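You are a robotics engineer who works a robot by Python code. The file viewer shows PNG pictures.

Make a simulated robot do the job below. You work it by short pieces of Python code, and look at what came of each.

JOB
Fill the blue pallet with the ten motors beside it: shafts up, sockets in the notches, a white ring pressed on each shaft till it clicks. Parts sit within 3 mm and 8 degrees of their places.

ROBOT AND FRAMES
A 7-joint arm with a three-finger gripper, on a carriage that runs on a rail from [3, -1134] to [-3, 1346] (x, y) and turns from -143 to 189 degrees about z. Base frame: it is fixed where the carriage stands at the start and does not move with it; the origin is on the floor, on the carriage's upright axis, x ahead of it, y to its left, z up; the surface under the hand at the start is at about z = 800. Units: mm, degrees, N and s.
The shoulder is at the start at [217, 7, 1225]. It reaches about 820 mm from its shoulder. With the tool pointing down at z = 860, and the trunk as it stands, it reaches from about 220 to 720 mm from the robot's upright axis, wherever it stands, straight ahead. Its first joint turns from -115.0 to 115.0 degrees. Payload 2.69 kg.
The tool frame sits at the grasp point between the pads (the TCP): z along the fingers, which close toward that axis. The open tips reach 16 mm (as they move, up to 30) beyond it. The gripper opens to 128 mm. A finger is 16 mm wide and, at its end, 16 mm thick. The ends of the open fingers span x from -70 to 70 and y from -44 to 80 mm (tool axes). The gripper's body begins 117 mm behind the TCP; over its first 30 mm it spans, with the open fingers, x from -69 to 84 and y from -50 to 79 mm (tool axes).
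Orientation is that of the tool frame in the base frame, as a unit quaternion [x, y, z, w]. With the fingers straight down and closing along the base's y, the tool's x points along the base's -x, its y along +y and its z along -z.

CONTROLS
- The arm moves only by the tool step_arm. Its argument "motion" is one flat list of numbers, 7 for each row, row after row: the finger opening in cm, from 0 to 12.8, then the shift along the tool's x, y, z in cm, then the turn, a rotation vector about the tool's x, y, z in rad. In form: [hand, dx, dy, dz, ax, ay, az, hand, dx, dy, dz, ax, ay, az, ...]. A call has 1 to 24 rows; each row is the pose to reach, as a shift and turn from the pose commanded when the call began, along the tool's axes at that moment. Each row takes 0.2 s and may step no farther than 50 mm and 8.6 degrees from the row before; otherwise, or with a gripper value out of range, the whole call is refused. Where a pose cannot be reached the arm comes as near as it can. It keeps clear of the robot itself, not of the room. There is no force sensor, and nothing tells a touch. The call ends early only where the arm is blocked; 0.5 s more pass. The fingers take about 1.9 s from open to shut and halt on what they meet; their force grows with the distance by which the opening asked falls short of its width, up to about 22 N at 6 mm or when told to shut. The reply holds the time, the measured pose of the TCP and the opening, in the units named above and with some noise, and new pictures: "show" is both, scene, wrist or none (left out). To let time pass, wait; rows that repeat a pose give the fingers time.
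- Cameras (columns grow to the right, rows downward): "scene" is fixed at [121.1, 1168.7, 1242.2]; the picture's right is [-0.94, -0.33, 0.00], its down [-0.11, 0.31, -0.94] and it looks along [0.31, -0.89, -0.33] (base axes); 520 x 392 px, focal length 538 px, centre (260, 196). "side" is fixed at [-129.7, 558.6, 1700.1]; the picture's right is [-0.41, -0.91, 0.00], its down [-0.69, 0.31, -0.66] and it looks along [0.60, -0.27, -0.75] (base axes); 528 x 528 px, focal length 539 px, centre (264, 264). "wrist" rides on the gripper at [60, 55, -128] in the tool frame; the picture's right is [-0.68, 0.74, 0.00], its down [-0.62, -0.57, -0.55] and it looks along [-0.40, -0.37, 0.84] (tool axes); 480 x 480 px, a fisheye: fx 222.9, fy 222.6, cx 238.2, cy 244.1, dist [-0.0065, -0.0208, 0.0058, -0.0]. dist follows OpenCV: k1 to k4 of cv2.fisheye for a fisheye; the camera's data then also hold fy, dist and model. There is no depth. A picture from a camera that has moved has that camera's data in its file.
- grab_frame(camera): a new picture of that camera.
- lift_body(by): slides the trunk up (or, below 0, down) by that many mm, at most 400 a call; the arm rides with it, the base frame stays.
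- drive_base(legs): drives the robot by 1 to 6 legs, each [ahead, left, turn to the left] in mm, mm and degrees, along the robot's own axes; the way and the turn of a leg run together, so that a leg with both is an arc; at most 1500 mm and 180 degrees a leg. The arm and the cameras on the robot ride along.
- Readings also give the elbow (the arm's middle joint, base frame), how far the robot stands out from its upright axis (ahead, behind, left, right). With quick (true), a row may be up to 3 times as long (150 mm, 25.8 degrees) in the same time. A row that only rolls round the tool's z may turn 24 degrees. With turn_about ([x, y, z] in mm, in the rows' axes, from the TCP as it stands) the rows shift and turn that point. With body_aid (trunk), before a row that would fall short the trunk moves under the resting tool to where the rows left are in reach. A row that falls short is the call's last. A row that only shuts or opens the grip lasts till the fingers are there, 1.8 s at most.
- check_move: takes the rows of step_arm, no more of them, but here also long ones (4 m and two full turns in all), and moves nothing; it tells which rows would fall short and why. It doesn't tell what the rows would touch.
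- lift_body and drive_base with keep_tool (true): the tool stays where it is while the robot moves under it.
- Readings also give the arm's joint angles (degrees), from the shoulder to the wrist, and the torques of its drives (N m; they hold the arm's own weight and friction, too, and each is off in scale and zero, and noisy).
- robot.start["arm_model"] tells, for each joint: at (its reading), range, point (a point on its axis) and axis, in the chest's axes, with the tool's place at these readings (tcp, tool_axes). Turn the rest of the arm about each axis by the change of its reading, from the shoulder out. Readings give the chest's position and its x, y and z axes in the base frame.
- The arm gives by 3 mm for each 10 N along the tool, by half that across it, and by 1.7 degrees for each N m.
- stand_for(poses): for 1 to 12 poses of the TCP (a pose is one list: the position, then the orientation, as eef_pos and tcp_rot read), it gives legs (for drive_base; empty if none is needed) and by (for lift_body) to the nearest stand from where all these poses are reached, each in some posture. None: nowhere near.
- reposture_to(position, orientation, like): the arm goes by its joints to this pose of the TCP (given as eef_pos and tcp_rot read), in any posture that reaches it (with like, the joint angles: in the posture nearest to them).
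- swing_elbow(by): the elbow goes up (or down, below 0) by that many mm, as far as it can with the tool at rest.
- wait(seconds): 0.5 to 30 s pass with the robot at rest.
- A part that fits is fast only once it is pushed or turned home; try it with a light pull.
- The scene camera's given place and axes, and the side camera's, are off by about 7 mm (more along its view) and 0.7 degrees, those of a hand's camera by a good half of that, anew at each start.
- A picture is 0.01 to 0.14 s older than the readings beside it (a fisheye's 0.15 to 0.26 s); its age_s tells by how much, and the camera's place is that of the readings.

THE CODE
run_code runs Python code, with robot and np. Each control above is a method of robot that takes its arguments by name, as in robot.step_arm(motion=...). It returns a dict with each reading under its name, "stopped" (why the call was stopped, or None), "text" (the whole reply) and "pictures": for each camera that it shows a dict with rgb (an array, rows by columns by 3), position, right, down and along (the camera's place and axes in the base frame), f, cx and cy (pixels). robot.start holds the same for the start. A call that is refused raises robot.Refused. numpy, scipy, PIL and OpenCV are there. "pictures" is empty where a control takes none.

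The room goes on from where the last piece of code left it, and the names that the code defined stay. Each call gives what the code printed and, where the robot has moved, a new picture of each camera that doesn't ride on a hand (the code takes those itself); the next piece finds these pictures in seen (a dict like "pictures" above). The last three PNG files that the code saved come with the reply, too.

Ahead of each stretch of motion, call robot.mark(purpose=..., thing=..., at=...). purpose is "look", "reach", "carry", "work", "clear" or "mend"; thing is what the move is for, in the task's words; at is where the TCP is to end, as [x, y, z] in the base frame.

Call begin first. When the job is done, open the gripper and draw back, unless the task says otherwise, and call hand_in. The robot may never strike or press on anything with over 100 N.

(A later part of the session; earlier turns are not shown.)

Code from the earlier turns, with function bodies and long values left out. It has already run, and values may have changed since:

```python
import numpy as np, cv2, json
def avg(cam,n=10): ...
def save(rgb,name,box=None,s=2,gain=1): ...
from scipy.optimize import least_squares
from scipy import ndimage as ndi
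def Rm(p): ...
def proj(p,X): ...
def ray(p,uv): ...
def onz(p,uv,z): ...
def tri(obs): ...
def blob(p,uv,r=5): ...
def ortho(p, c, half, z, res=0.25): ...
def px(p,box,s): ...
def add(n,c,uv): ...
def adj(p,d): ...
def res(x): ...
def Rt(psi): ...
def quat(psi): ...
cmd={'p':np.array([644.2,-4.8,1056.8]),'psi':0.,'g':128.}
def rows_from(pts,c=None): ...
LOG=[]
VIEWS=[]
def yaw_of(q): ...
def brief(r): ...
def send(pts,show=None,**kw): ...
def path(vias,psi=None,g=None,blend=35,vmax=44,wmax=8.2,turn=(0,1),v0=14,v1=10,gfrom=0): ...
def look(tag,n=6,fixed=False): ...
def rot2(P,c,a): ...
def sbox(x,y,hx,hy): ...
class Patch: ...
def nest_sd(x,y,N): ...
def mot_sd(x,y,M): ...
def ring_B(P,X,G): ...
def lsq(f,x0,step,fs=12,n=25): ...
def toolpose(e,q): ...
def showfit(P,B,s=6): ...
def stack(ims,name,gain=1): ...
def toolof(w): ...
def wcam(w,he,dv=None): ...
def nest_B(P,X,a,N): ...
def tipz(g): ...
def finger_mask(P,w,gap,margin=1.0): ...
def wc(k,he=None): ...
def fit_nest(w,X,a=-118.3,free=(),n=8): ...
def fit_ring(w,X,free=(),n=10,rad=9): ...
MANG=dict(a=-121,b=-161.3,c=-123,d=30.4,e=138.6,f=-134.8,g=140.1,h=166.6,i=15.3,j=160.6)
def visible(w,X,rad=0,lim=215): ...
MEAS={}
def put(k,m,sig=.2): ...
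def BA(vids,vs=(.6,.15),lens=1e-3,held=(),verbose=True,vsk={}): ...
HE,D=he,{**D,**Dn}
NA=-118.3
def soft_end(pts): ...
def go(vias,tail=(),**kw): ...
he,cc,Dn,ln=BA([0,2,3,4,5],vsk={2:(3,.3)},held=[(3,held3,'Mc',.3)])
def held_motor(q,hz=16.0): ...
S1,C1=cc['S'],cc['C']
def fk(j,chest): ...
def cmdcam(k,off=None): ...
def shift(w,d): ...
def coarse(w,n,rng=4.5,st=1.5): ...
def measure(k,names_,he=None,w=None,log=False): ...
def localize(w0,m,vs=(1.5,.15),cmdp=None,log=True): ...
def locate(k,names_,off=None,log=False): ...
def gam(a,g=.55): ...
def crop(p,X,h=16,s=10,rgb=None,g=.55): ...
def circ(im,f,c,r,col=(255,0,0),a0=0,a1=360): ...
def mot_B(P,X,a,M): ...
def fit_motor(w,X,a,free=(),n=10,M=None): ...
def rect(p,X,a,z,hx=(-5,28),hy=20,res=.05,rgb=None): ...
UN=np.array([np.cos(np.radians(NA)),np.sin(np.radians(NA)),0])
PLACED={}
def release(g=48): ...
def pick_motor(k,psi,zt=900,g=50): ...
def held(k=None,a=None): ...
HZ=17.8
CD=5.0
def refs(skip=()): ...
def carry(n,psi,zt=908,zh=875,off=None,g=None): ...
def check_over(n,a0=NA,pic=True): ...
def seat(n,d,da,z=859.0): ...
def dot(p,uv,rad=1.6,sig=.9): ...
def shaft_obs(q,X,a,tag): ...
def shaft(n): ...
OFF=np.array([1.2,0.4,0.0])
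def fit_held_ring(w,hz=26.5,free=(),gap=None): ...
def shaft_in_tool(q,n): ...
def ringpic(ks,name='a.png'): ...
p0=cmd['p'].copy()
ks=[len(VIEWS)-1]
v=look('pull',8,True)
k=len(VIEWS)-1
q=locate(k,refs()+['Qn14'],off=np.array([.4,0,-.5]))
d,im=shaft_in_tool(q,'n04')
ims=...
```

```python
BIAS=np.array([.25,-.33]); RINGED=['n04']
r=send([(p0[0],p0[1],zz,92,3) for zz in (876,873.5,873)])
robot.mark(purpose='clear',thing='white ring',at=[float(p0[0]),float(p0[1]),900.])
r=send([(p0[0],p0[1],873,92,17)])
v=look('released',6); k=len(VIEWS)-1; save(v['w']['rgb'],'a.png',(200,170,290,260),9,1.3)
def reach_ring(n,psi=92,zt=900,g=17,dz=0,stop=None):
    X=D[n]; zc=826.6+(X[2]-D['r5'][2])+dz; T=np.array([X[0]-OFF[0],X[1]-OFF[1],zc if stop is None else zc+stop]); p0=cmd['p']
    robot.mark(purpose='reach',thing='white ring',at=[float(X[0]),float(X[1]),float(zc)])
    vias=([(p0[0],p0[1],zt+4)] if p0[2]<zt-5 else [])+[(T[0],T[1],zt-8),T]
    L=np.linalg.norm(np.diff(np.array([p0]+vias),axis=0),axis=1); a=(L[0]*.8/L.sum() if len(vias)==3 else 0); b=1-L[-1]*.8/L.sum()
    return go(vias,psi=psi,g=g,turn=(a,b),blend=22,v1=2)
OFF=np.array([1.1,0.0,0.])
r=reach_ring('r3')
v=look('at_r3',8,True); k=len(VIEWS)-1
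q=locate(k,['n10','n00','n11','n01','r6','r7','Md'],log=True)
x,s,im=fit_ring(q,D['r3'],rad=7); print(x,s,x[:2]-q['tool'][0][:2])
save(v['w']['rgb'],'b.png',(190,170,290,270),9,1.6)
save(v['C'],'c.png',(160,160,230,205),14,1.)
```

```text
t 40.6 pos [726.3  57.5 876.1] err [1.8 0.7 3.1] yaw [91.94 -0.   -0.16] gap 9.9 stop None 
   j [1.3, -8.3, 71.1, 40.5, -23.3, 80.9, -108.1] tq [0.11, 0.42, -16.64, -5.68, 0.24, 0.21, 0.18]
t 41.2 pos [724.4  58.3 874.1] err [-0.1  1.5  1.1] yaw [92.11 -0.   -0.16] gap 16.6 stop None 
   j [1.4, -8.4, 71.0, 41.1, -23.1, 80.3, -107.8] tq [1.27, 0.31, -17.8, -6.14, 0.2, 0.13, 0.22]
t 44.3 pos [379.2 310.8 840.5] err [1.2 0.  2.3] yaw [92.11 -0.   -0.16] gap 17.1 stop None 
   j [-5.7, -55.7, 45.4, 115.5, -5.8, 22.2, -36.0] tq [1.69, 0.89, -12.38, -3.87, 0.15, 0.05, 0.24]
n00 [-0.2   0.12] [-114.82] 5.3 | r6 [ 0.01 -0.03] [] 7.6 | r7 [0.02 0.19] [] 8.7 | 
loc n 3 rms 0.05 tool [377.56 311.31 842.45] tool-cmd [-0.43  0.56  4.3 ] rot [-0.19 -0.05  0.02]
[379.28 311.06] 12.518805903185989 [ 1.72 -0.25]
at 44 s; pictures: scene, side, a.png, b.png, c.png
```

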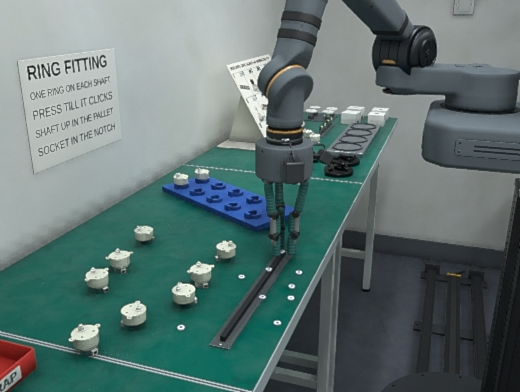

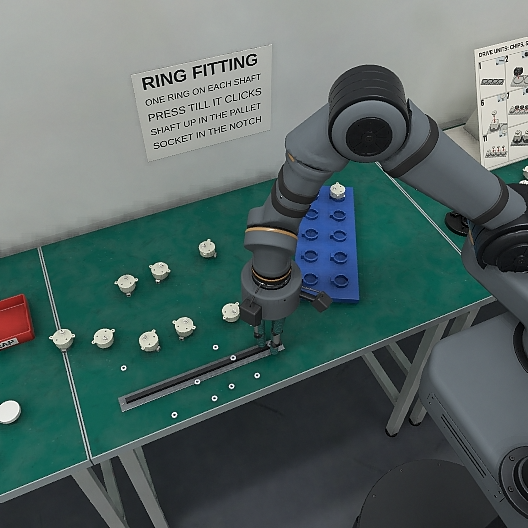

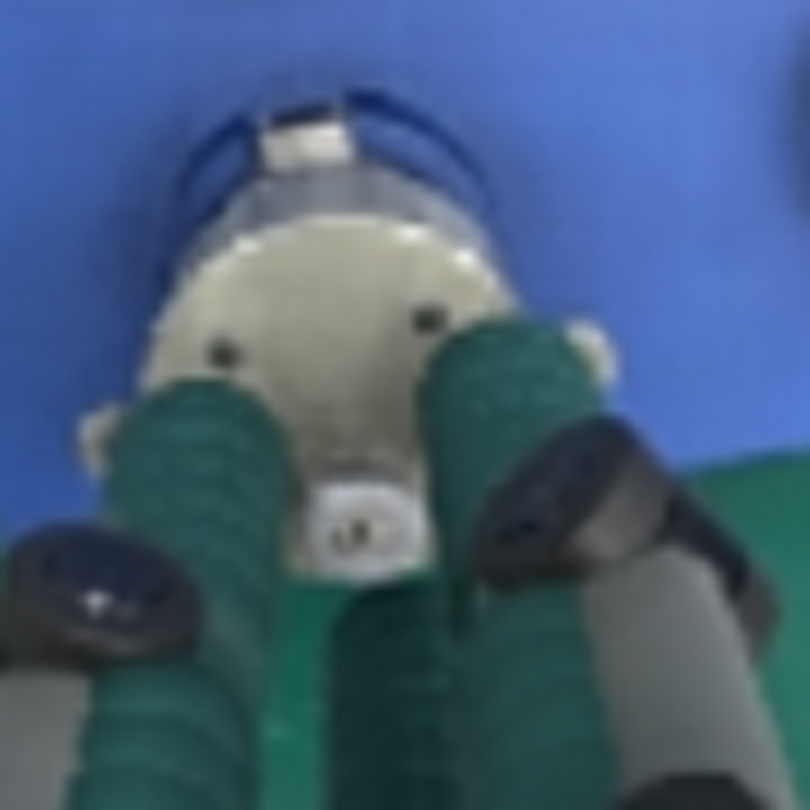

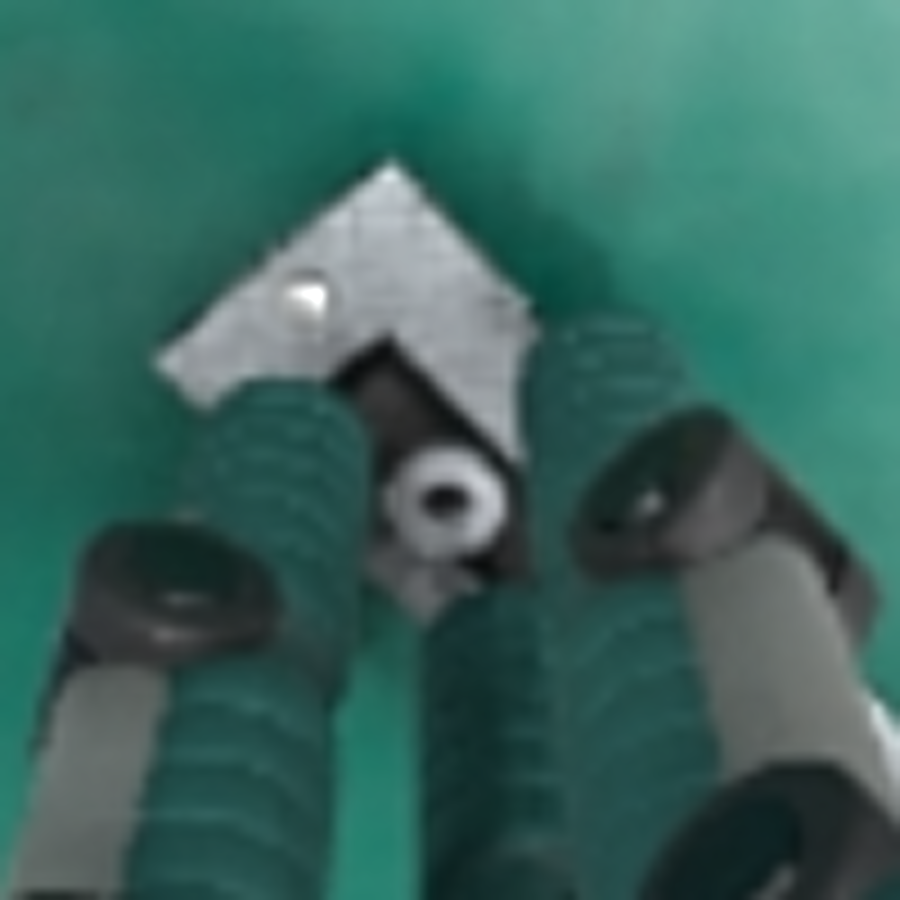

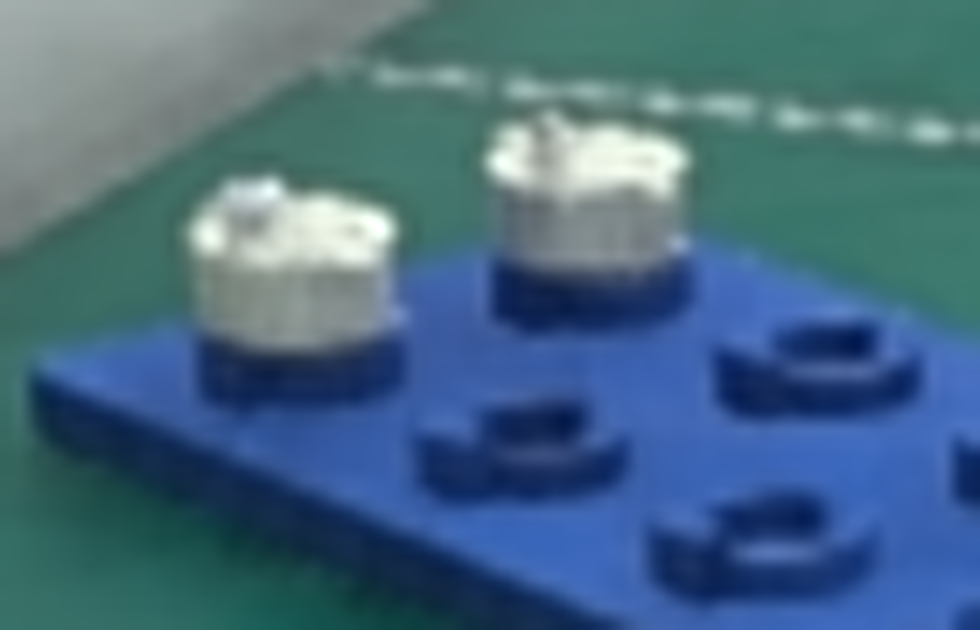

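```python
p0=cmd['p'].copy(); T=p0+[.9,0,-.6]
r=send([(*T,92,17),(*T,92,3)])
v=look('grip_r3',8); k=len(VIEWS)-1
q=locate(k,['n10','n00','n11','n01','r6','r7','Md'],off=np.array([1,0,2.]))
o,s,im=fit_held_ring(q); print(o,s)
ringpic([15,k])
```

```text
t 45.5 pos [379.9 310.3 840.3] err [ 1.  -0.5  2.7] yaw [92.11  0.09  0.24] gap 9.9 stop None 
   j [-5.3, -55.8, 45.5, 115.6, -5.1, 21.7, -36.9] tq [0.53, 0.25, -12.51, -3.94, 0.22, 0.03, 0.23]
loc n 3 rms 0.06 tool [379.55 311.06 839.11] tool-cmd [0.66 0.3  1.55] rot [0.11 0.03 0.11]
[-2.02 -0.94 26.5 ] 14.614076592841798
at 46 s; pictures: scene, side, a.png
```

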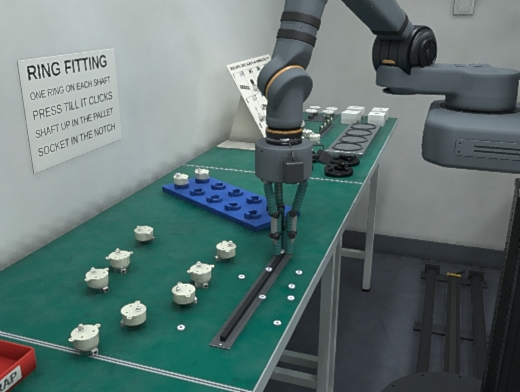

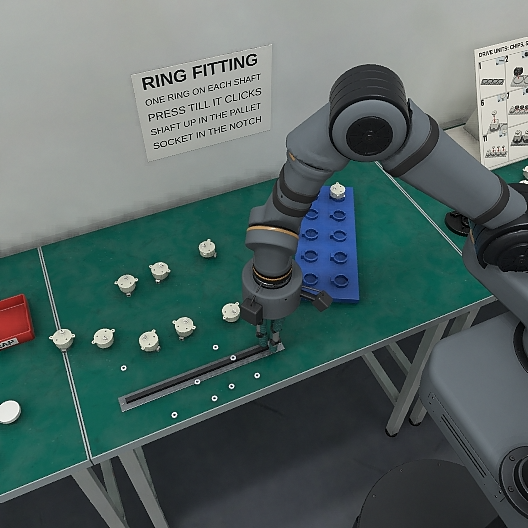

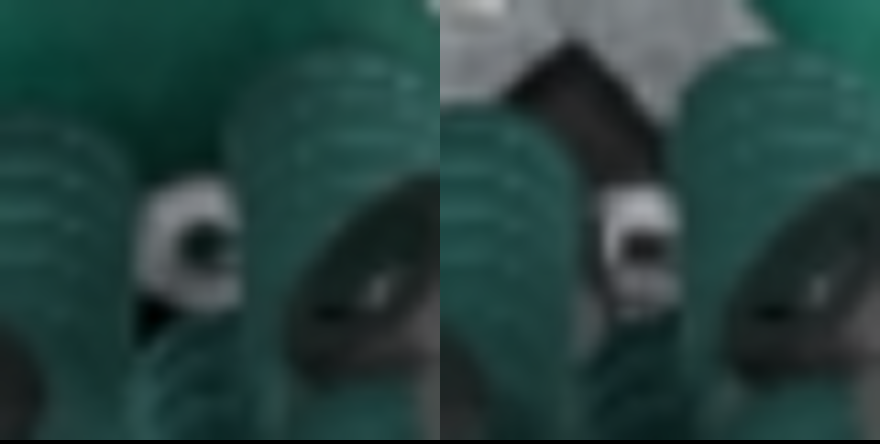

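```python
v=look('grip_r3b',16,True); k=len(VIEWS)-1
ims=[gam(cv2.resize(np.asarray(VIEWS[kk]['w']['rgb'][214:238,230:254],np.float32),None,fx=20,fy=20,interpolation=cv2.INTER_CUBIC)*1.5,.7) for kk in (15,k-2,k)]
stack([np.concatenate(ims,1)],'a.png')
im,f=crop(C1,q['tool'][0]-[0,0,27],14,24,rgb=v['C'],g=.8); im2,f=crop(S1,q['tool'][0]-[0,0,27],14,24,rgb=v['S'],g=.8); stack([np.concatenate([im,im2],1)],'b.png')
```

```text
at 46 s; pictures: a.png, b.png
```

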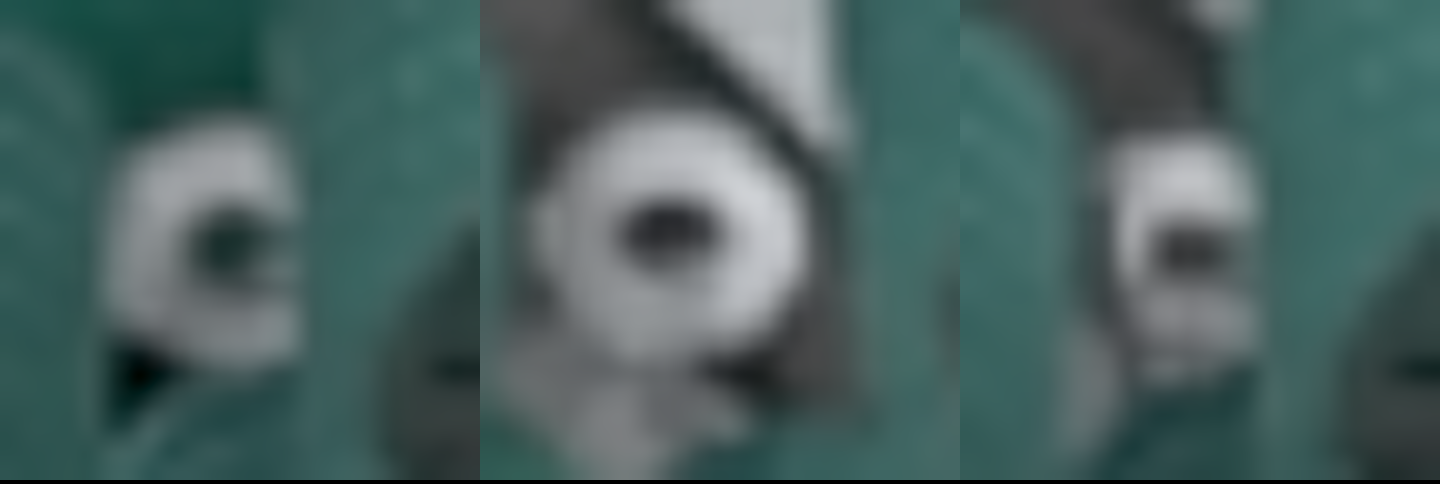

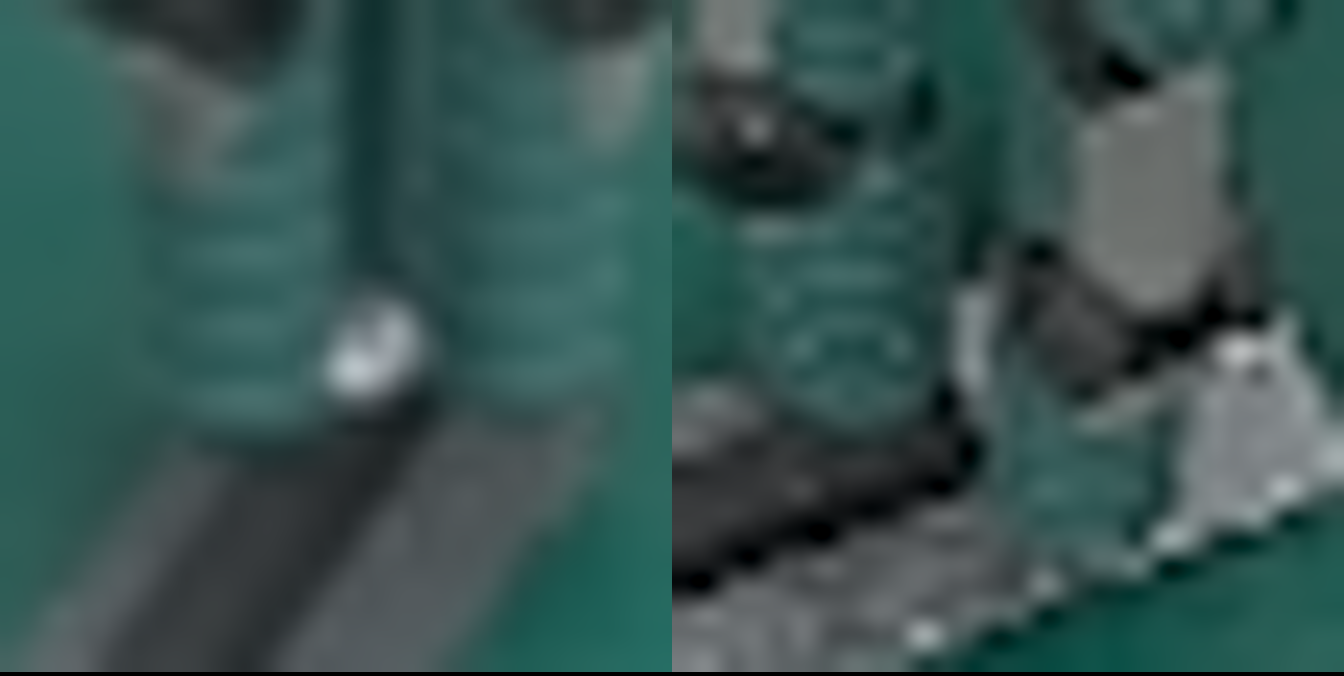

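```python
robot.mark(purpose='carry',thing='white ring',at=[428.,280.,846.])
p0=cmd['p'].copy()
r=go([(p0[0],p0[1],850),(428,280,846)],blend=8,v0=6,tail=[(428,280,846,92,3)])
v=look('r3_air',16,True); k=len(VIEWS)-1; q=cmdcam(k)
ims=[gam(cv2.resize(np.asarray(VIEWS[kk]['w']['rgb'][214:238,230:254],np.float32),None,fx=20,fy=20,interpolation=cv2.INTER_CUBIC)*1.5,.7) for kk in (15,k-1,k)]
stack([np.concatenate(ims,1)],'a.png')
im,f=crop(C1,q['tool'][0]-[0,0,27],14,24,rgb=v['C'],g=.8); im2,f=crop(S1,q['tool'][0]-[0,0,27],14,24,rgb=v['S'],g=.8); stack([np.concatenate([im,im2],1)],'b.png')
```

```text
t 46.9 pos [429.1 280.5 846.4] err [1.1 0.5 0.4] yaw [92.11  0.17  0.16] gap 9.9 stop None 
   j [-1.6, -50.8, 45.3, 112.6, -6.1, 25.4, -46.5] tq [0.9, 0.11, -14.1, -3.73, 0.17, 0.07, 0.24]
at 47 s; pictures: scene, side, a.png, b.png
```

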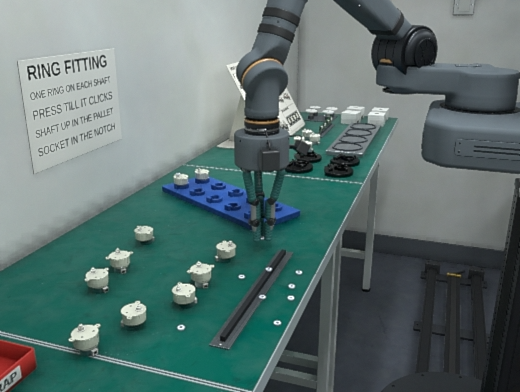

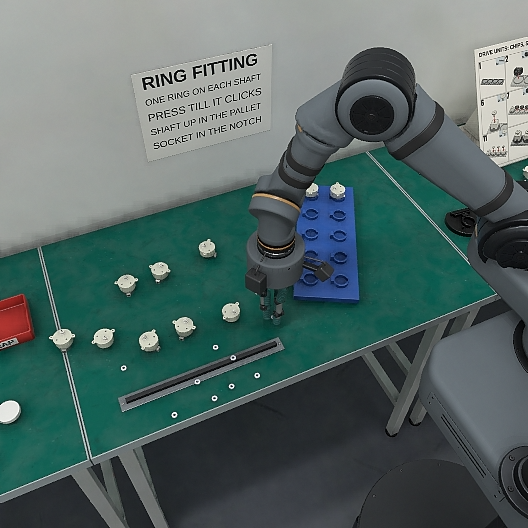

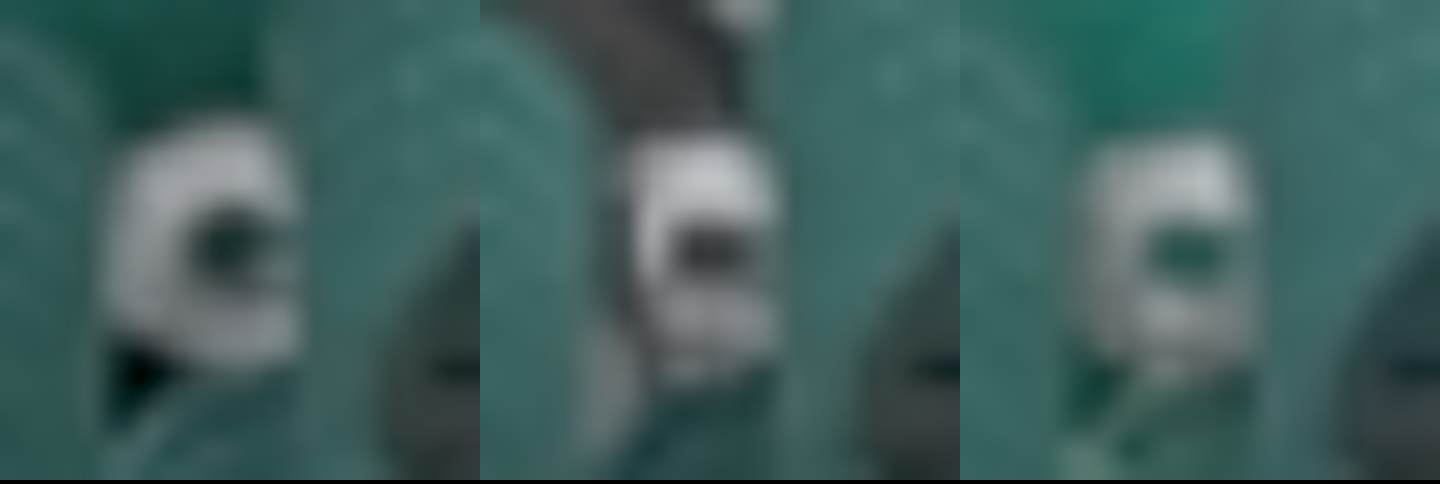

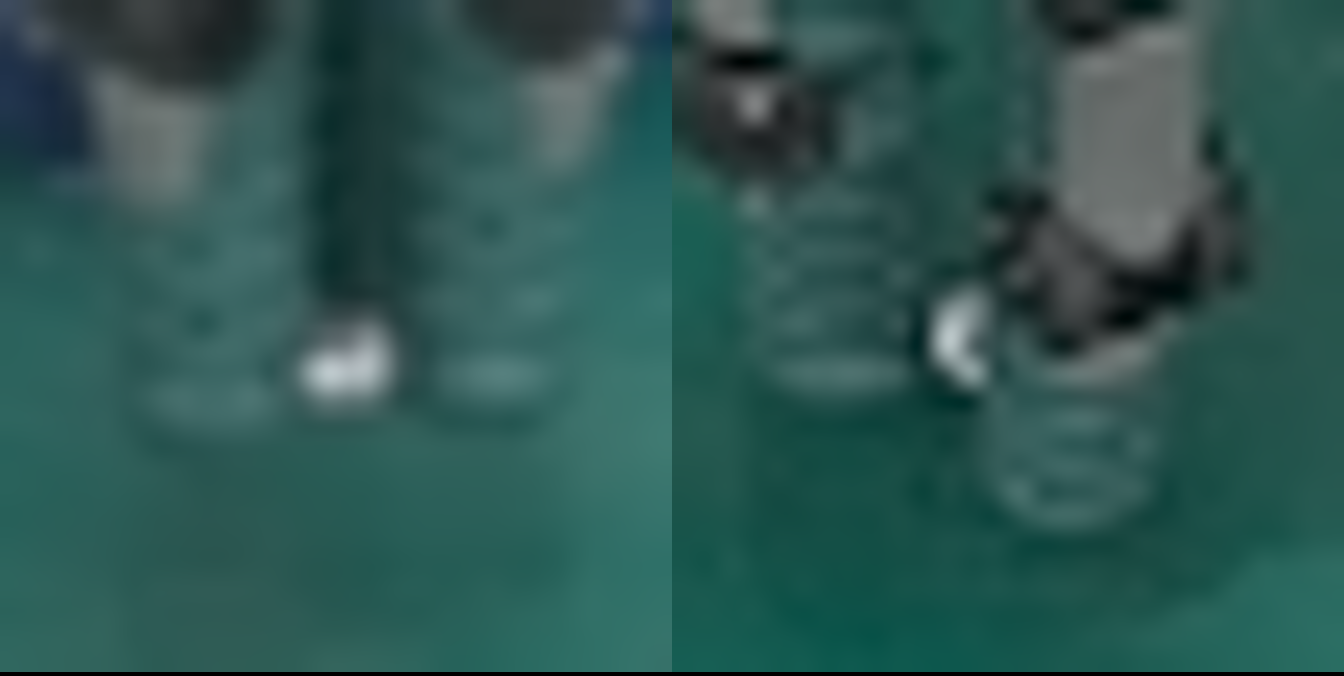

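```python
def carry_ring(n,zt=897,zh=883.,off=None,psi=92):
    off=OFF if off is None else off; X=shaft(n); T=np.array([X[0]-BIAS[0],X[1]-BIAS[1],zh])-off; p0=cmd['p']
    robot.mark(purpose='carry',thing='white ring',at=[float(X[0]),float(X[1]),877.5])
    u=(T-p0)[:2]; u/=np.linalg.norm(u)
    return go([(p0[0]+u[0]*8,p0[1]+u[1]*8,zt-8),(T[0],T[1],zt+3),T],blend=25,psi=psi,v1=2,tail=[(*T,psi,3)])
def qrefs(skip=()): return refs()+['Q'+m for m in PLACED if m not in skip]
def over_shaft(n,off=None,log=False):
    v=look('ring_'+n,8); k=len(VIEWS)-1
    q=locate(k,qrefs([n]),off=off,log=log); d,im=shaft_in_tool(q,n); print('correction',d-BIAS); return d-BIAS,q['tool'][0][2],k
r=carry_ring('n14',off=np.array([1.,0.,0.]))
d,z,k=over_shaft('n14'); ringpic([17,k])
```

```text
t 50.3 pos [693.9   0.2 883.1] err [1.  0.3 0.1] yaw [92.11  0.09  0.24] gap 9.9 stop None 
   j [12.3, -16.3, 60.7, 62.8, -18.0, 66.3, -106.3] tq [0.39, 0.44, -17.94, -6.31, 0.17, 0.24, 0.18]
loc n 6 rms 0.03 tool [693.45  -0.04 882.23] tool-cmd [ 0.53  0.09 -0.77] rot [ 0.07 -0.09  0.22]
motor [ 690.94   -7.28 -118.61] res 10.6 shaft-axis (base) [ 1.31 -0.2 ] tool z 882.23
correction [1.06 0.13]
at 50 s; pictures: scene, side, a.png
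```

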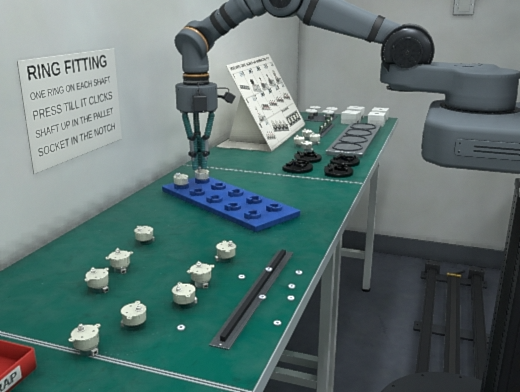

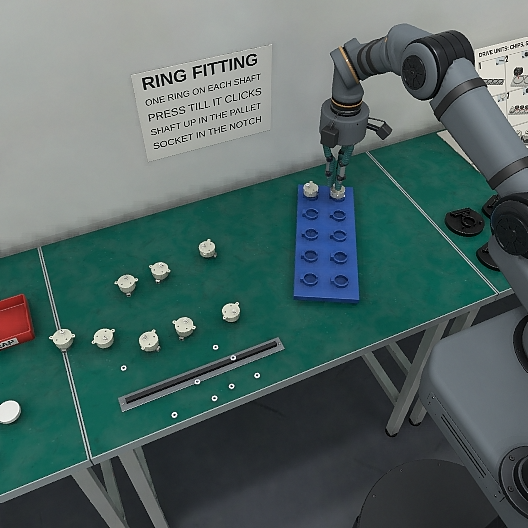

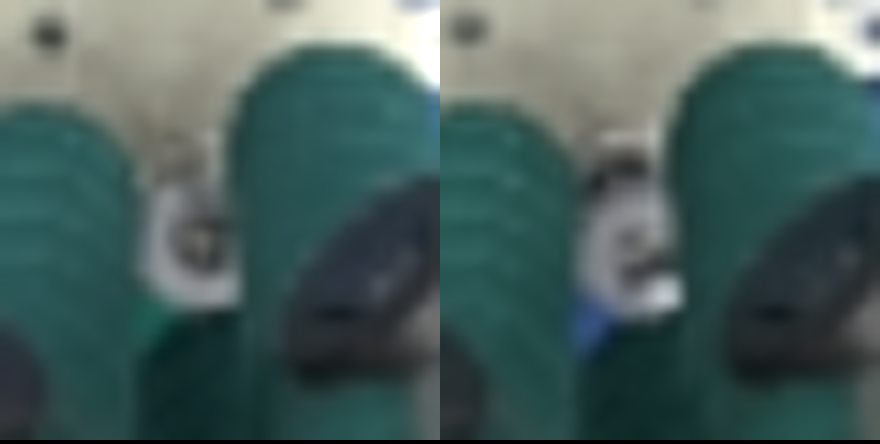

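```python
def nudge(d,z):
    p0=cmd['p'].copy(); x,y=p0[0]+d[0],p0[1]+d[1]
    return send([(x,y,zz,cmd['psi'],3) for zz in ((p0[2]+z)/2,z,z)])
nudge(d,881)
d,z,k=over_shaft('n14'); ringpic([18,k])
```

```text
t 50.9 pos [694.4   1.9 880.5] err [ 0.4  1.9 -0.5] yaw [92.11  0.09  0.24] gap 9.9 stop None 
   j [12.2, -16.1, 61.0, 62.5, -18.0, 66.3, -106.3] tq [0.97, -0.3, -18.39, -6.05, 0.32, 0.1, 0.23]
loc n 6 rms 0.03 tool [694.48   0.33 881.43] tool-cmd [0.5  0.33 0.43] rot [ 0.08 -0.05  0.24]
motor [ 690.87   -7.01 -118.19] res 10.6 shaft-axis (base) [ 0.17 -0.29] tool z 881.43
correction [-0.08  0.04]
at 51 s; pictures: scene, side, a.png
```

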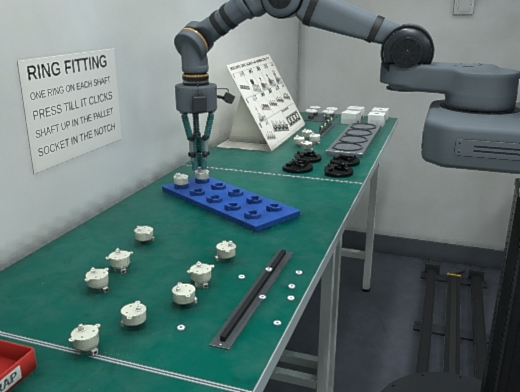

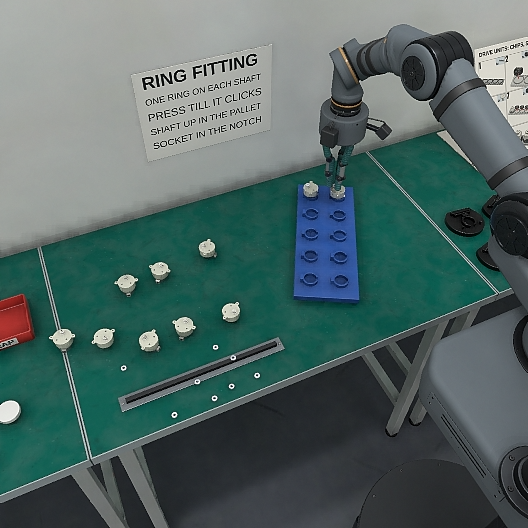

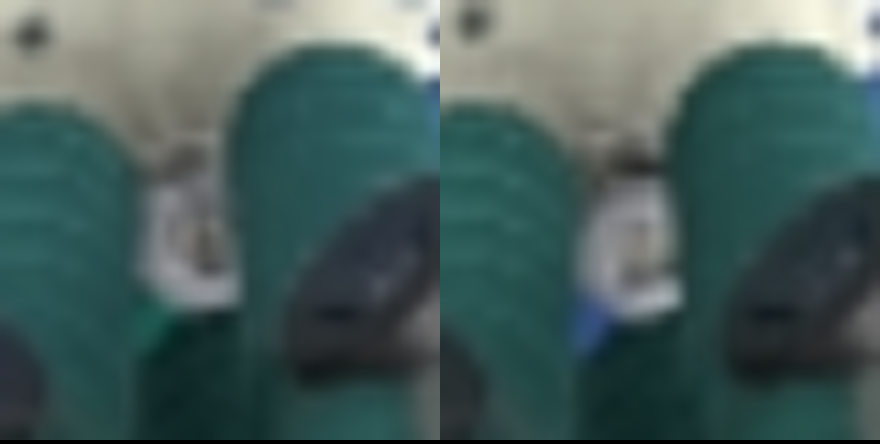

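```python
def press(n,d=(0,0),z=870.):
    p0=cmd['p'].copy(); x,y=p0[0]+d[0],p0[1]+d[1]
    robot.mark(purpose='work',thing='white ring',at=[float(x),float(y),877.])
    zs=[zz for zz in (880.5,878.5,876,873) if zz<p0[2]-.9]+[z,z,z]
    r=send([(x,y,zz,cmd['psi'],3) for zz in zs])
    v=look('press_'+n,8,True); k=len(VIEWS)-1
    q=locate(k,qrefs([n]),off=np.array([.6,.2,877.2-z])+BASEOFF); d,im=shaft_in_tool(q,n); return q['tool'][0][2],k
def pull(n,z=880.5):
    p0=cmd['p'].copy(); k0=len(VIEWS)-1
    r=send([(p0[0],p0[1],zz,cmd['psi'],3) for zz in (875.5,z-.5,z,z,z)])
    v=look('pull_'+n,8,True); k=len(VIEWS)-1
    q=locate(k,qrefs([n]),off=np.array([1,.2,-.5])+BASEOFF); dz=q['tool'][0][2]-VIEWS[k0]['q_']['tool'][0][2]
    # motion of the motor's top in the hand camera's picture: none if it came with the ring
    a,b=[np.asarray(VIEWS[kk]['w']['rgb'][188:212,222:256],np.float32).mean(2) for kk in (k0,k)]
    M=np.eye(2,3,dtype=np.float32); _,M=cv2.findTransformECC(a,b,M,cv2.MOTION_TRANSLATION,(3,60,1e-5),None,1)
    print('tool rose',round(dz,1),'motor shift in picture',M[:,2],'(a motor left behind would shift by',round(-dz*.55,1),'px)')
    ringpic([k0,k]); ims=[crop(C1,D['Q'+n],20,12,rgb=VIEWS[kk]['C'],g=1)[0] for kk in (k0,k)]; stack([np.concatenate(ims,1)],'b.png')
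    return dz,M[:,2]
BASEOFF=np.zeros(3)
z,k=press('n14')
if z<878.3: pull('n14')
else: ringpic([21,k])
```

```text
t 52.2 pos [695.    0.3 876.5] err [1.  0.3 6.5] yaw [92.11 -0.32  0.01] gap 9.9 stop None 
   j [12.2, -16.2, 61.7, 62.3, -17.7, 65.3, -105.9] tq [-0.03, -0.5, -12.18, -3.9, 0.54, 0.23, 0.22]
loc n 6 rms 0.04 tool [695.04   0.38 876.39] tool-cmd [1.06 0.38 6.39] rot [ 0.08 -0.37  0.18]
motor [ 692.34   -6.42 -118.68] res 12.4 shaft-axis (base) [1.   0.22] tool z 876.39
t 53.3 pos [692.9   0.7 880.8] err [-1.1  0.7  0.3] yaw [92.11  0.    0.16] gap 9.9 stop None 
   j [12.2, -16.1, 61.1, 62.6, -17.9, 66.1, -106.3] tq [0.49, 0.11, -17.95, -6.31, 0.26, 0.24, 0.21]
loc n 6 rms 0.03 tool [694.21  -0.07 879.73] tool-cmd [ 0.23 -0.07 -0.77] rot [ 0.05 -0.08  0.25]
tool rose 3.3 motor shift in picture [0.04 0.1 ] (a motor left behind would shift by -1.8 px)
at 53 s; pictures: scene, side, a.png, b.png
```

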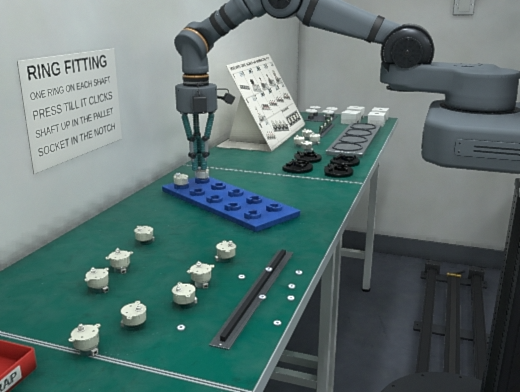

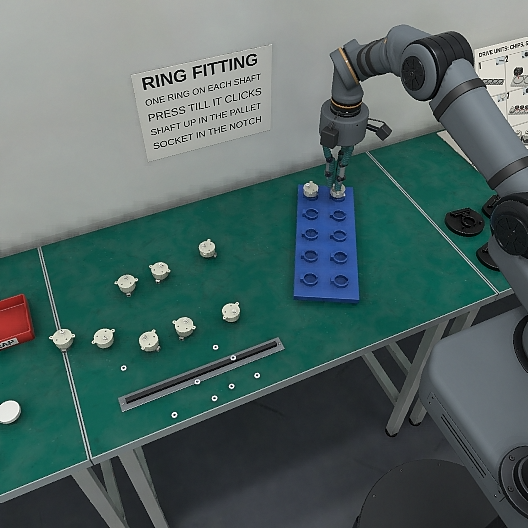

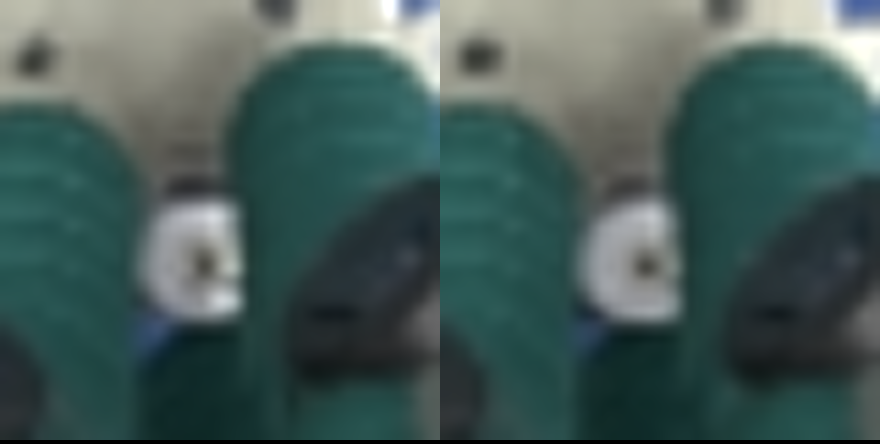

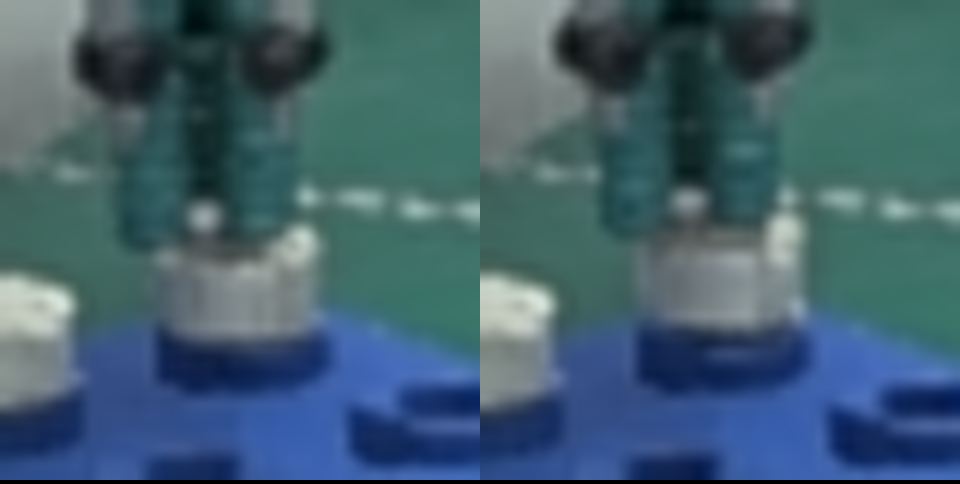

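```python
def letgo_ring(n,z=875.):
    p0=cmd['p'].copy(); ps=cmd['psi']
    r=send([(p0[0],p0[1],zz,ps,3) for zz in (877.5,z)])
    robot.mark(purpose='clear',thing='white ring',at=[float(p0[0]),float(p0[1]),900.])
    r=send([(p0[0],p0[1],z,ps,17)]); RINGED.append(n); return r
letgo_ring('n14'); p0=cmd['p'].copy()
r=send([(p0[0],p0[1],884,92,17),(p0[0]-2,p0[1]+2,898,92,17),(p0[0]-10,p0[1]+10,908,92,50),(p0[0]-20,p0[1]+20,912,92,50)])
robot.mark(purpose='reach',thing='motor',at=[654.,338.,844.])
before=r
r=robot.drive_base(legs=[[0,285,0]]); print(r['text'])
```

```text
t 54.0 pos [695.4   0.4 876.7] err [1.4 0.4 1.7] yaw [92.11  0.    0.16] gap 9.9 stop None 
   j [12.1, -16.0, 61.8, 62.1, -17.8, 65.8, -106.2] tq [0.66, -0.67, -16.91, -5.17, 0.48, 0.23, 0.26]
t 54.8 pos [695.2   1.5 875.5] err [1.2 1.5 0.5] yaw [92.11  0.    0.16] gap 17.2 stop None 
   j [12.2, -16.1, 61.9, 62.4, -17.7, 65.3, -106.0] tq [1.04, -0.32, -18.29, -5.75, 0.32, 0.07, 0.25]
t 56.0 pos [675.2  22.3 912.9] err [1.2 2.3 0.9] yaw [92.11 -0.32  0.01] gap 50.5 stop None 
   j [12.4, -19.2, 53.6, 70.8, -17.7, 64.9, -102.9] tq [0.43, 0.66, -16.9, -6.27, 0.15, 0.19, 0.17]
time: 58.4
eef_pos: [673.1, 309.5, 911.5]
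tcp_rot: [0.721, -0.693, 0.0, -0.001]
finger_gap: 50.5
joint angles: [12.4, -19.1, 53.6, 70.6, -17.6, 65.2, -103.2]
joint torques: [0.56, 0.2, -17.09, -6.38, 0.14, 0.22, 0.28]
elbow: [462.1, 283.8, 1295.2]
trunk travel left (down, up): [-770.0, 220.0]
robot x, y, heading: [-2.5, 284.2, 0.2]
stands out: [727.0, 219.0, 1268.0, 1632.0]
chest position: [-1.0, 287.3, 1152.5]
chest axes: [[1.0, 0.0001, -0.0001], [-0.0001, 1.0, -0.0003], [0.0001, 0.0003, 1.0]]
at 58 s; pictures: scene, side
```

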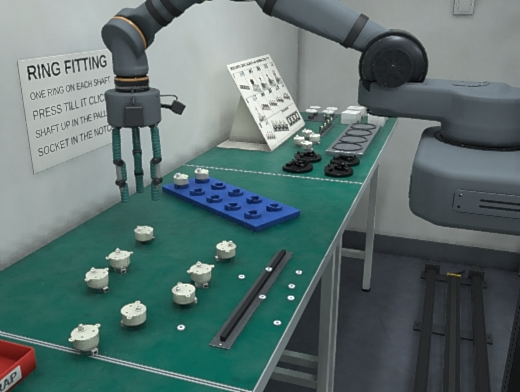

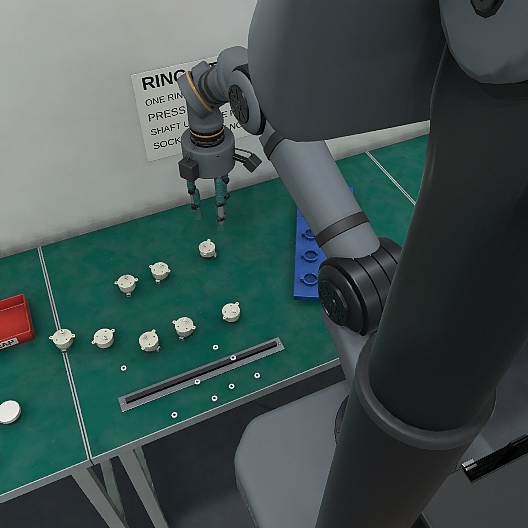

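```python
cmd['p']=cmd['p']+np.array([-0.8,287.2,0]); brief(r); OFF=np.array([.8,.3,.3])
v=look('after_drive',8); k=len(VIEWS)-1
q=locate(k,refs()+['Ma','Md','Me','Mg','Mh','r1'],log=True)
save(v['w']['rgb'],'a.png',None,2,1.2)
# pallet silhouette
PAL=np.array([*np.mean([D[n][:2] for n in ('pFL','pFR','pNL','pNR')],0),-28.3,348.7/2,134.2/2,813.6,799.2])
def pal_pts(P,ts=np.linspace(-.93,.93,24)):
    a=np.radians(P[2]); u=np.array([np.cos(a),np.sin(a)]); v=np.array([-u[1],u[0]]); X=[];Nn=[]
    for n,hn,t,ht,m in ((v,P[4],u,P[3],ts),(-v,P[4],u,P[3],ts),(u,P[3],v,P[4],ts[1::2]*.9),(-u,P[3],v,P[4],ts[1::2]*.9)):
        X.append(P[:2]+n*hn+m[:,None]*ht*t); Nn.append(np.tile(n,(len(m),1)))
    return np.concatenate(X),np.concatenate(Nn)
def pal3(P,low):
    X,Nn=pal_pts(P); return np.c_[X,np.where(low,P[6],P[5])]
def edges(w):
    X,Nn=pal_pts(PAL); dist=((w['position'][:2]-X)*Nn).sum(1); low=dist>0; X3=pal3(PAL,low); img=np.asarray(w['rgb'],np.float32)
    ch=img[...,2]-img[...,1]; out=[]
    for i in range(len(X)):
        if abs(dist[i])<8 or not visible(w,X3[i],7,205) or np.linalg.norm(X3[i]-w['position'])>330: continue
        if any(np.linalg.norm((w['position']+(X3[i]-w['position'])*(z-w['position'][2])/(X3[i,2]-w['position'][2])-D['Q'+m])[:2])<30 for m in PLACED for z in (828,842)): continue
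        p0=proj(w,X3[i]); t=proj(w,X3[i]+np.r_[-Nn[i,1],Nn[i,0],0])-p0; t/=np.linalg.norm(t); n=np.array([t[1],-t[0]]); n*=np.sign(n@(proj(w,X3[i]+np.r_[Nn[i],0])-p0))
        s=np.linspace(-4,4,33); G=p0+s[:,None,None]*n+np.linspace(-2,2,5)[None,:,None]*t
        pr=ndi.map_coordinates(ch,[G[...,1],G[...,0]],order=1).mean(1); a,b=pr[:4].mean(),pr[-4:].mean()
        if a<15 or b>0 or pr.min()<b-8: continue
        g=-np.gradient(pr); j=np.argmax(g[4:-4])+4; wgt=np.clip(g[max(j-5,0):j+6],0,None); c=(wgt*s[max(j-5,0):j+6]).sum()/wgt.sum()
        out.append((i,low[i],p0+c*n,n))
    return out
def edge_res(w,E,P):
    if not E: return np.zeros(0)
    low=np.zeros(72,bool); ii=[e[0] for e in E]; low[ii]=[e[1] for e in E]
    return ((proj(w,pal3(P,low)[ii])-np.array([e[2] for e in E]))*np.array([e[3] for e in E])).sum(1)
good=[(kk,VIEWS[kk]['q_']) for kk in range(len(VIEWS)) if 'q_' in VIEWS[kk] and VIEWS[kk]['q_']['rms']<.07 and sum(n[0]=='n' for n in MEAS[kk])>=5]+[(4,dict(cc[4]))]
EE=[(kk,w,edges(w)) for kk,w in good]
s=least_squares(lambda P:np.r_[np.concatenate([edge_res(w,E,P) for kk,w,E in EE])/.15,(P[5:]-[813.6,799.2])/1],PAL,loss='cauchy'); print(PAL,s.x); PAL=s.x
for kk,w,E in EE: e=edge_res(w,E,PAL); print(kk,len(E),np.median(e).round(2),e.std().round(2),end=' | ')
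```

```text
t 58.4 pos [673.1 309.5 911.5] err [-0.1  2.3 -0.5] yaw [92.27 -0.08  0.08] gap 50.5 stop None 
   j [12.4, -19.1, 53.6, 70.6, -17.6, 65.2, -103.2] tq [0.56, 0.2, -17.09, -6.38, 0.14, 0.22, 0.28]
Md [-0.06 -0.  ] [30.87] 12.5 | 
loc n 1 rms 0.01 tool [675.15 306.63 910.93] tool-cmd [ 1.97 -0.57 -1.07] rot [-0.02 -0.06  0.02]
[587.01  77.11 -28.3  174.35  67.1  813.6  799.2 ] [586.26  77.59 -28.19 175.68  67.37 813.31 810.03]
5 35 -0.02 0.11 | 7 33 0.02 0.09 | 8 33 -0.0 0.08 | 9 31 0.11 0.1 | 11 29 0.04 0.47 | 12 28 0.0 0.84 | 16 40 -0.09 0.11 | 17 38 0.0 0.1 | 18 38 0.02 0.1 | 19 38 0.01 0.11 | 20 37 -0.0 0.11 | 21 37 -0.0 0.1 | 22 37 0.05 0.1 | 23 37 -0.04 0.11 | 29 34 -0.09 0.21 | 30 34 -0.1 0.16 | 31 33 0.01 0.2 | 32 35 -0.03 0.18 | 4 25 0.05 0.26 |
at 58 s; pictures: a.png
```

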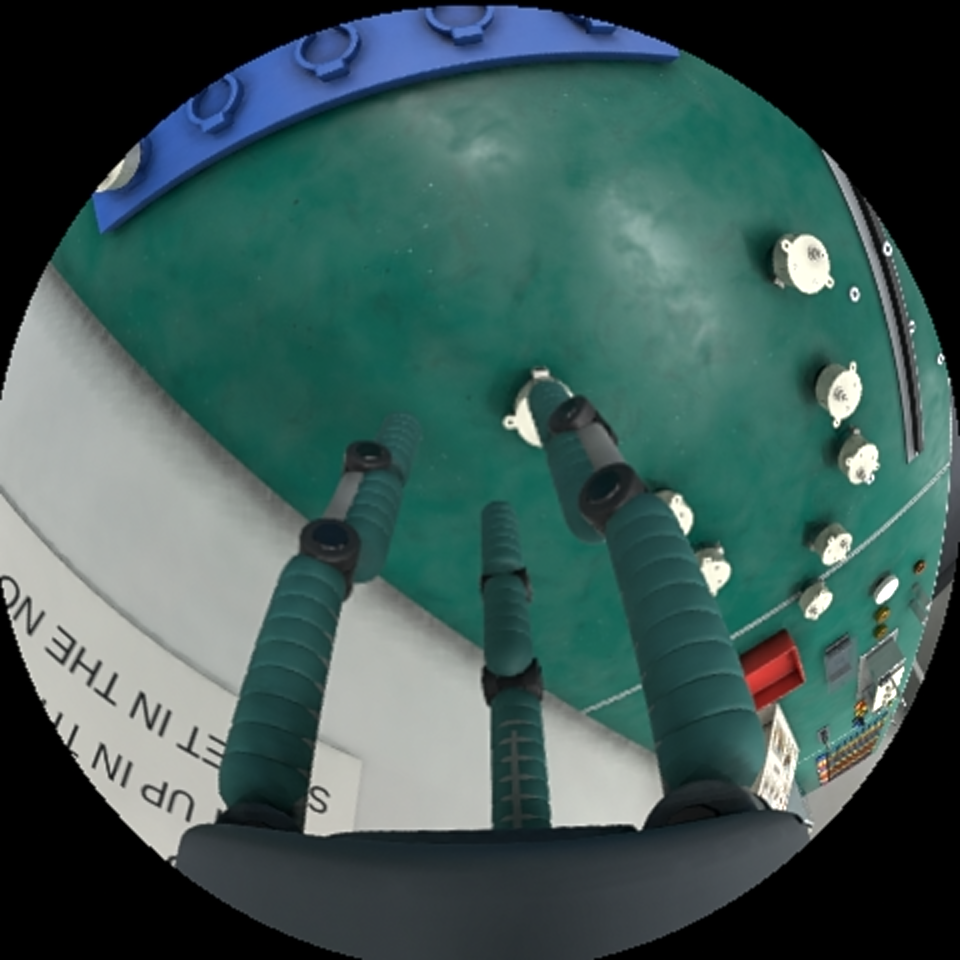

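```python
_edges=edges
def edges(w): return [e for e in _edges(w) if not e[1]]
EE=[(kk,w,edges(w)) for kk,w in good]
s=least_squares(lambda P:np.r_[np.concatenate([edge_res(w,E,P) for kk,w,E in EE])/.15,(P[5:]-[813.6,799.2])/1],PAL,loss='cauchy'); PAL=s.x; print(PAL,[round(edge_res(w,E,PAL).std(),2) for kk,w,E in EE])
def localize(w0,m,vs=(1.5,.15),cmdp=None,log=True,E=()):
    ns=list(m); X=np.array([D[n] for n in ns]).reshape(-1,3); uv=np.array([m[n][0] for n in ns]).reshape(-1,2); sg=np.array([.45 if n[0]=='Q' else .12 if n[0]=='n' else .3 for n in ns])[:,None]
    def f(x):
        q=shift(w0,x); return np.r_[((proj(q,X)-uv)/sg).ravel(),edge_res(q,E,PAL)/.3,(q['tool'][0]-w0['tool'][0])/vs[0],x[3:]/vs[1]]
    s=least_squares(f,np.zeros(6),loss='cauchy',f_scale=2); q=shift(w0,s.x); q['rms']=(proj(q,X)-uv).std() if ns else 0
    if log: print('loc n',len(ns),'rms',np.round(q['rms'],2),'edges',len(E),edge_res(q,E,PAL).std().round(2) if E else '','tool',q['tool'][0],'tool-cmd',q['tool'][0]-cmdp,'rot',s.x[3:])
    return q
def locate(k,names_,off=None,log=False,upd=True):
    w0=cmdcam(k,off); vis=[n for n in names_ if visible(w0,D[n],8,200)]; vis.sort(key=lambda n:np.linalg.norm(D[n]-w0['position']))
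    d=np.mean([coarse(w0,n) for n in vis[:2]],0) if vis else np.zeros(2); w=shift(w0,np.r_[-d,0,0,0,0])
    m=measure(k,names_,w=w); q=localize(w0,m,log=False,E=edges(w))
    m=measure(k,names_,w=q,log=log); q=localize(w0,m,cmdp=VIEWS[k]['cmd'],E=edges(q)); MEAS[k]=m; VIEWS[k]['q_']=q
    if upd:
        for n,(uv,x,s) in m.items():
            if n[0]=='Q' and s<16 and np.linalg.norm(D[n]-q['position'])<240 and visible(q,D[n],17,200): D[n][:2]=onz(q,uv,842.)[:2]; MANG[n[1:]]=x[2]
    return q
w=cmdcam(k)
for n in 'ade':
    x,s,im=fit_motor(w,D['M'+n],MANG[n]); print(n,x[:2]-D['M'+n][:2],x[2]-MANG[n],s)
```

```text
[579.79  81.02 -28.17 182.99  67.35 813.39 799.2 ] [np.float64(0.08), np.float64(0.09), np.float64(0.08), np.float64(0.11), np.float64(0.1), np.float64(0.31), np.float64(0.11), np.float64(0.08), np.float64(0.06), np.float64(0.07), np.float64(0.1), np.float64(0.06), np.float64(0.12), np.float64(0.08), np.float64(0.11), np.float64(0.11), np.float64(0.09), np.float64(0.1), np.float64(0.09)]
a [-1.06  0.35] 0.1861568922824688 6.67225694890029
d [-2.32  1.83] 0.13248559136150106 12.312072711540077
e [-1.65  1.68] -0.8713513927042413 10.914041841860685
at 58 s; pictures: none, as the robot has not moved
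```

```python
a=np.radians(PAL[2]); PAL[:2]+=(PAL[3]-175.3)*np.array([np.cos(a),np.sin(a)]); PAL[3]=175.3
def edges(w): return [e for e in _edges(w) if not e[1] and (e[0]<60 or NEAR_OK)]
NEAR_OK=False
OFF=np.array([1.6,0.,0.4]); MANG['a']=-122.6; D['Ma'][:2]=[654.7,337.9]
def pick_motor(k,psi,zt=900,g=50):
    X=D['M'+k]; T=np.array([X[0],X[1],844.5])-OFF; p0=cmd['p']
    robot.mark(purpose='reach',thing='motor',at=[float(X[0]),float(X[1]),844.5])
    vias=([(p0[0],p0[1],zt+6)] if p0[2]<zt-5 else [])+[(T[0],T[1],zt-10),T]
    L=np.linalg.norm(np.diff(np.array([p0]+vias),axis=0),axis=1)
    a=(L[0]*.7/L.sum() if len(vias)==3 else 0); b=1-L[-1]*.7/L.sum()
    pts=path(vias,psi=psi,g=g,turn=(a,b),blend=22,v1=4,gfrom=35 if len(vias)==3 else 0)+[(*T,psi,28)]
    while len(pts)>24: n=len(pts)//2; send(pts[:n]); pts=pts[n:]
    r=send(pts); v=look('grip_'+k,6); x=held(); save(v['w']['rgb'],'b.png',(170,170,310,310),4,1.3)
    return x[2]-psi
def carry(n,psi,zt=908,zh=875,off=None):
    off=OFF if off is None else off; X=D[n]-CD*UN; T=np.array([X[0],X[1],zh])-off; p0=cmd['p']
    robot.mark(purpose='carry',thing='motor',at=[float(X[0]),float(X[1]),859.5])
    vias=[(p0[0],p0[1],zt),(T[0],T[1],zt),T]; L=np.linalg.norm(np.diff(np.array([p0]+vias),axis=0),axis=1)
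    return go(vias,psi=psi,turn=(L[0]*.55/L.sum(),1-L[-1]*.7/L.sum()),blend=22,v1=2,tail=[(*T,psi,28)])
def check_over(n,pic=True):
    v=look('over_'+n,6); k=len(VIEWS)-1; q=locate(k,[m for m in qrefs() if m!=n]); e,R=q['tool']; X=e+R[:,2]*HZ
    x,s,im=fit_motor(q,X,NA); d=(D[n]-CD*UN)[:2]-x[:2]; da=NA-x[2]
    print('held',R.T@(np.array([x[0],x[1],X[2]])-e),'res',round(s,1),'-> shift',d,'turn',round(da,1))
    if pic: save(v['w']['rgb'],'a.png',(120,100,360,340),4,1.3)
    return d,da
CD=4.7
rel=pick_motor('a',MANG['a']+210)
if abs(LOG[-1]['gap']-34)<1.2 and abs(rel+210)<4:
    r=carry('n03',NA-(rel-210)/2); d,da=check_over('n03')
```

```text
t 60.8 pos [654.7 340.  843.8] err [ 1.6  2.1 -0.3] yaw [87.73  0.   -0.  ] gap 34.0 stop None 
   j [11.6, -22.3, 58.9, 77.9, -13.1, 50.2, -90.3] tq [0.79, 0.13, -17.11, -5.78, 0.23, 0.15, 0.2]
held off [-0.45 -0.2  17.8 ] angle-psi -209.4 res 10.3
t 63.5 pos [663.4  83.3 875.3] err [1.6 3.2 0.7] yaw [91.3  -0.24 -0.08] gap 34.0 stop None 
   j [26.3, -10.1, 61.8, 62.5, -17.7, 65.0, -125.2] tq [0.6, -0.09, -18.5, -6.12, 0.27, 0.08, 0.27]
loc n 8 rms 0.39 edges 34 0.08 tool [663.52  82.12 874.22] tool-cmd [ 1.76  1.99 -0.38] rot [-0.01 -0.2  -0.01]
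held [-0.48 -0.48 17.8 ] res 11.2 -> shift [-0.69 -2.48] turn -0.3
at 64 s; pictures: scene, side, b.png, a.png
```

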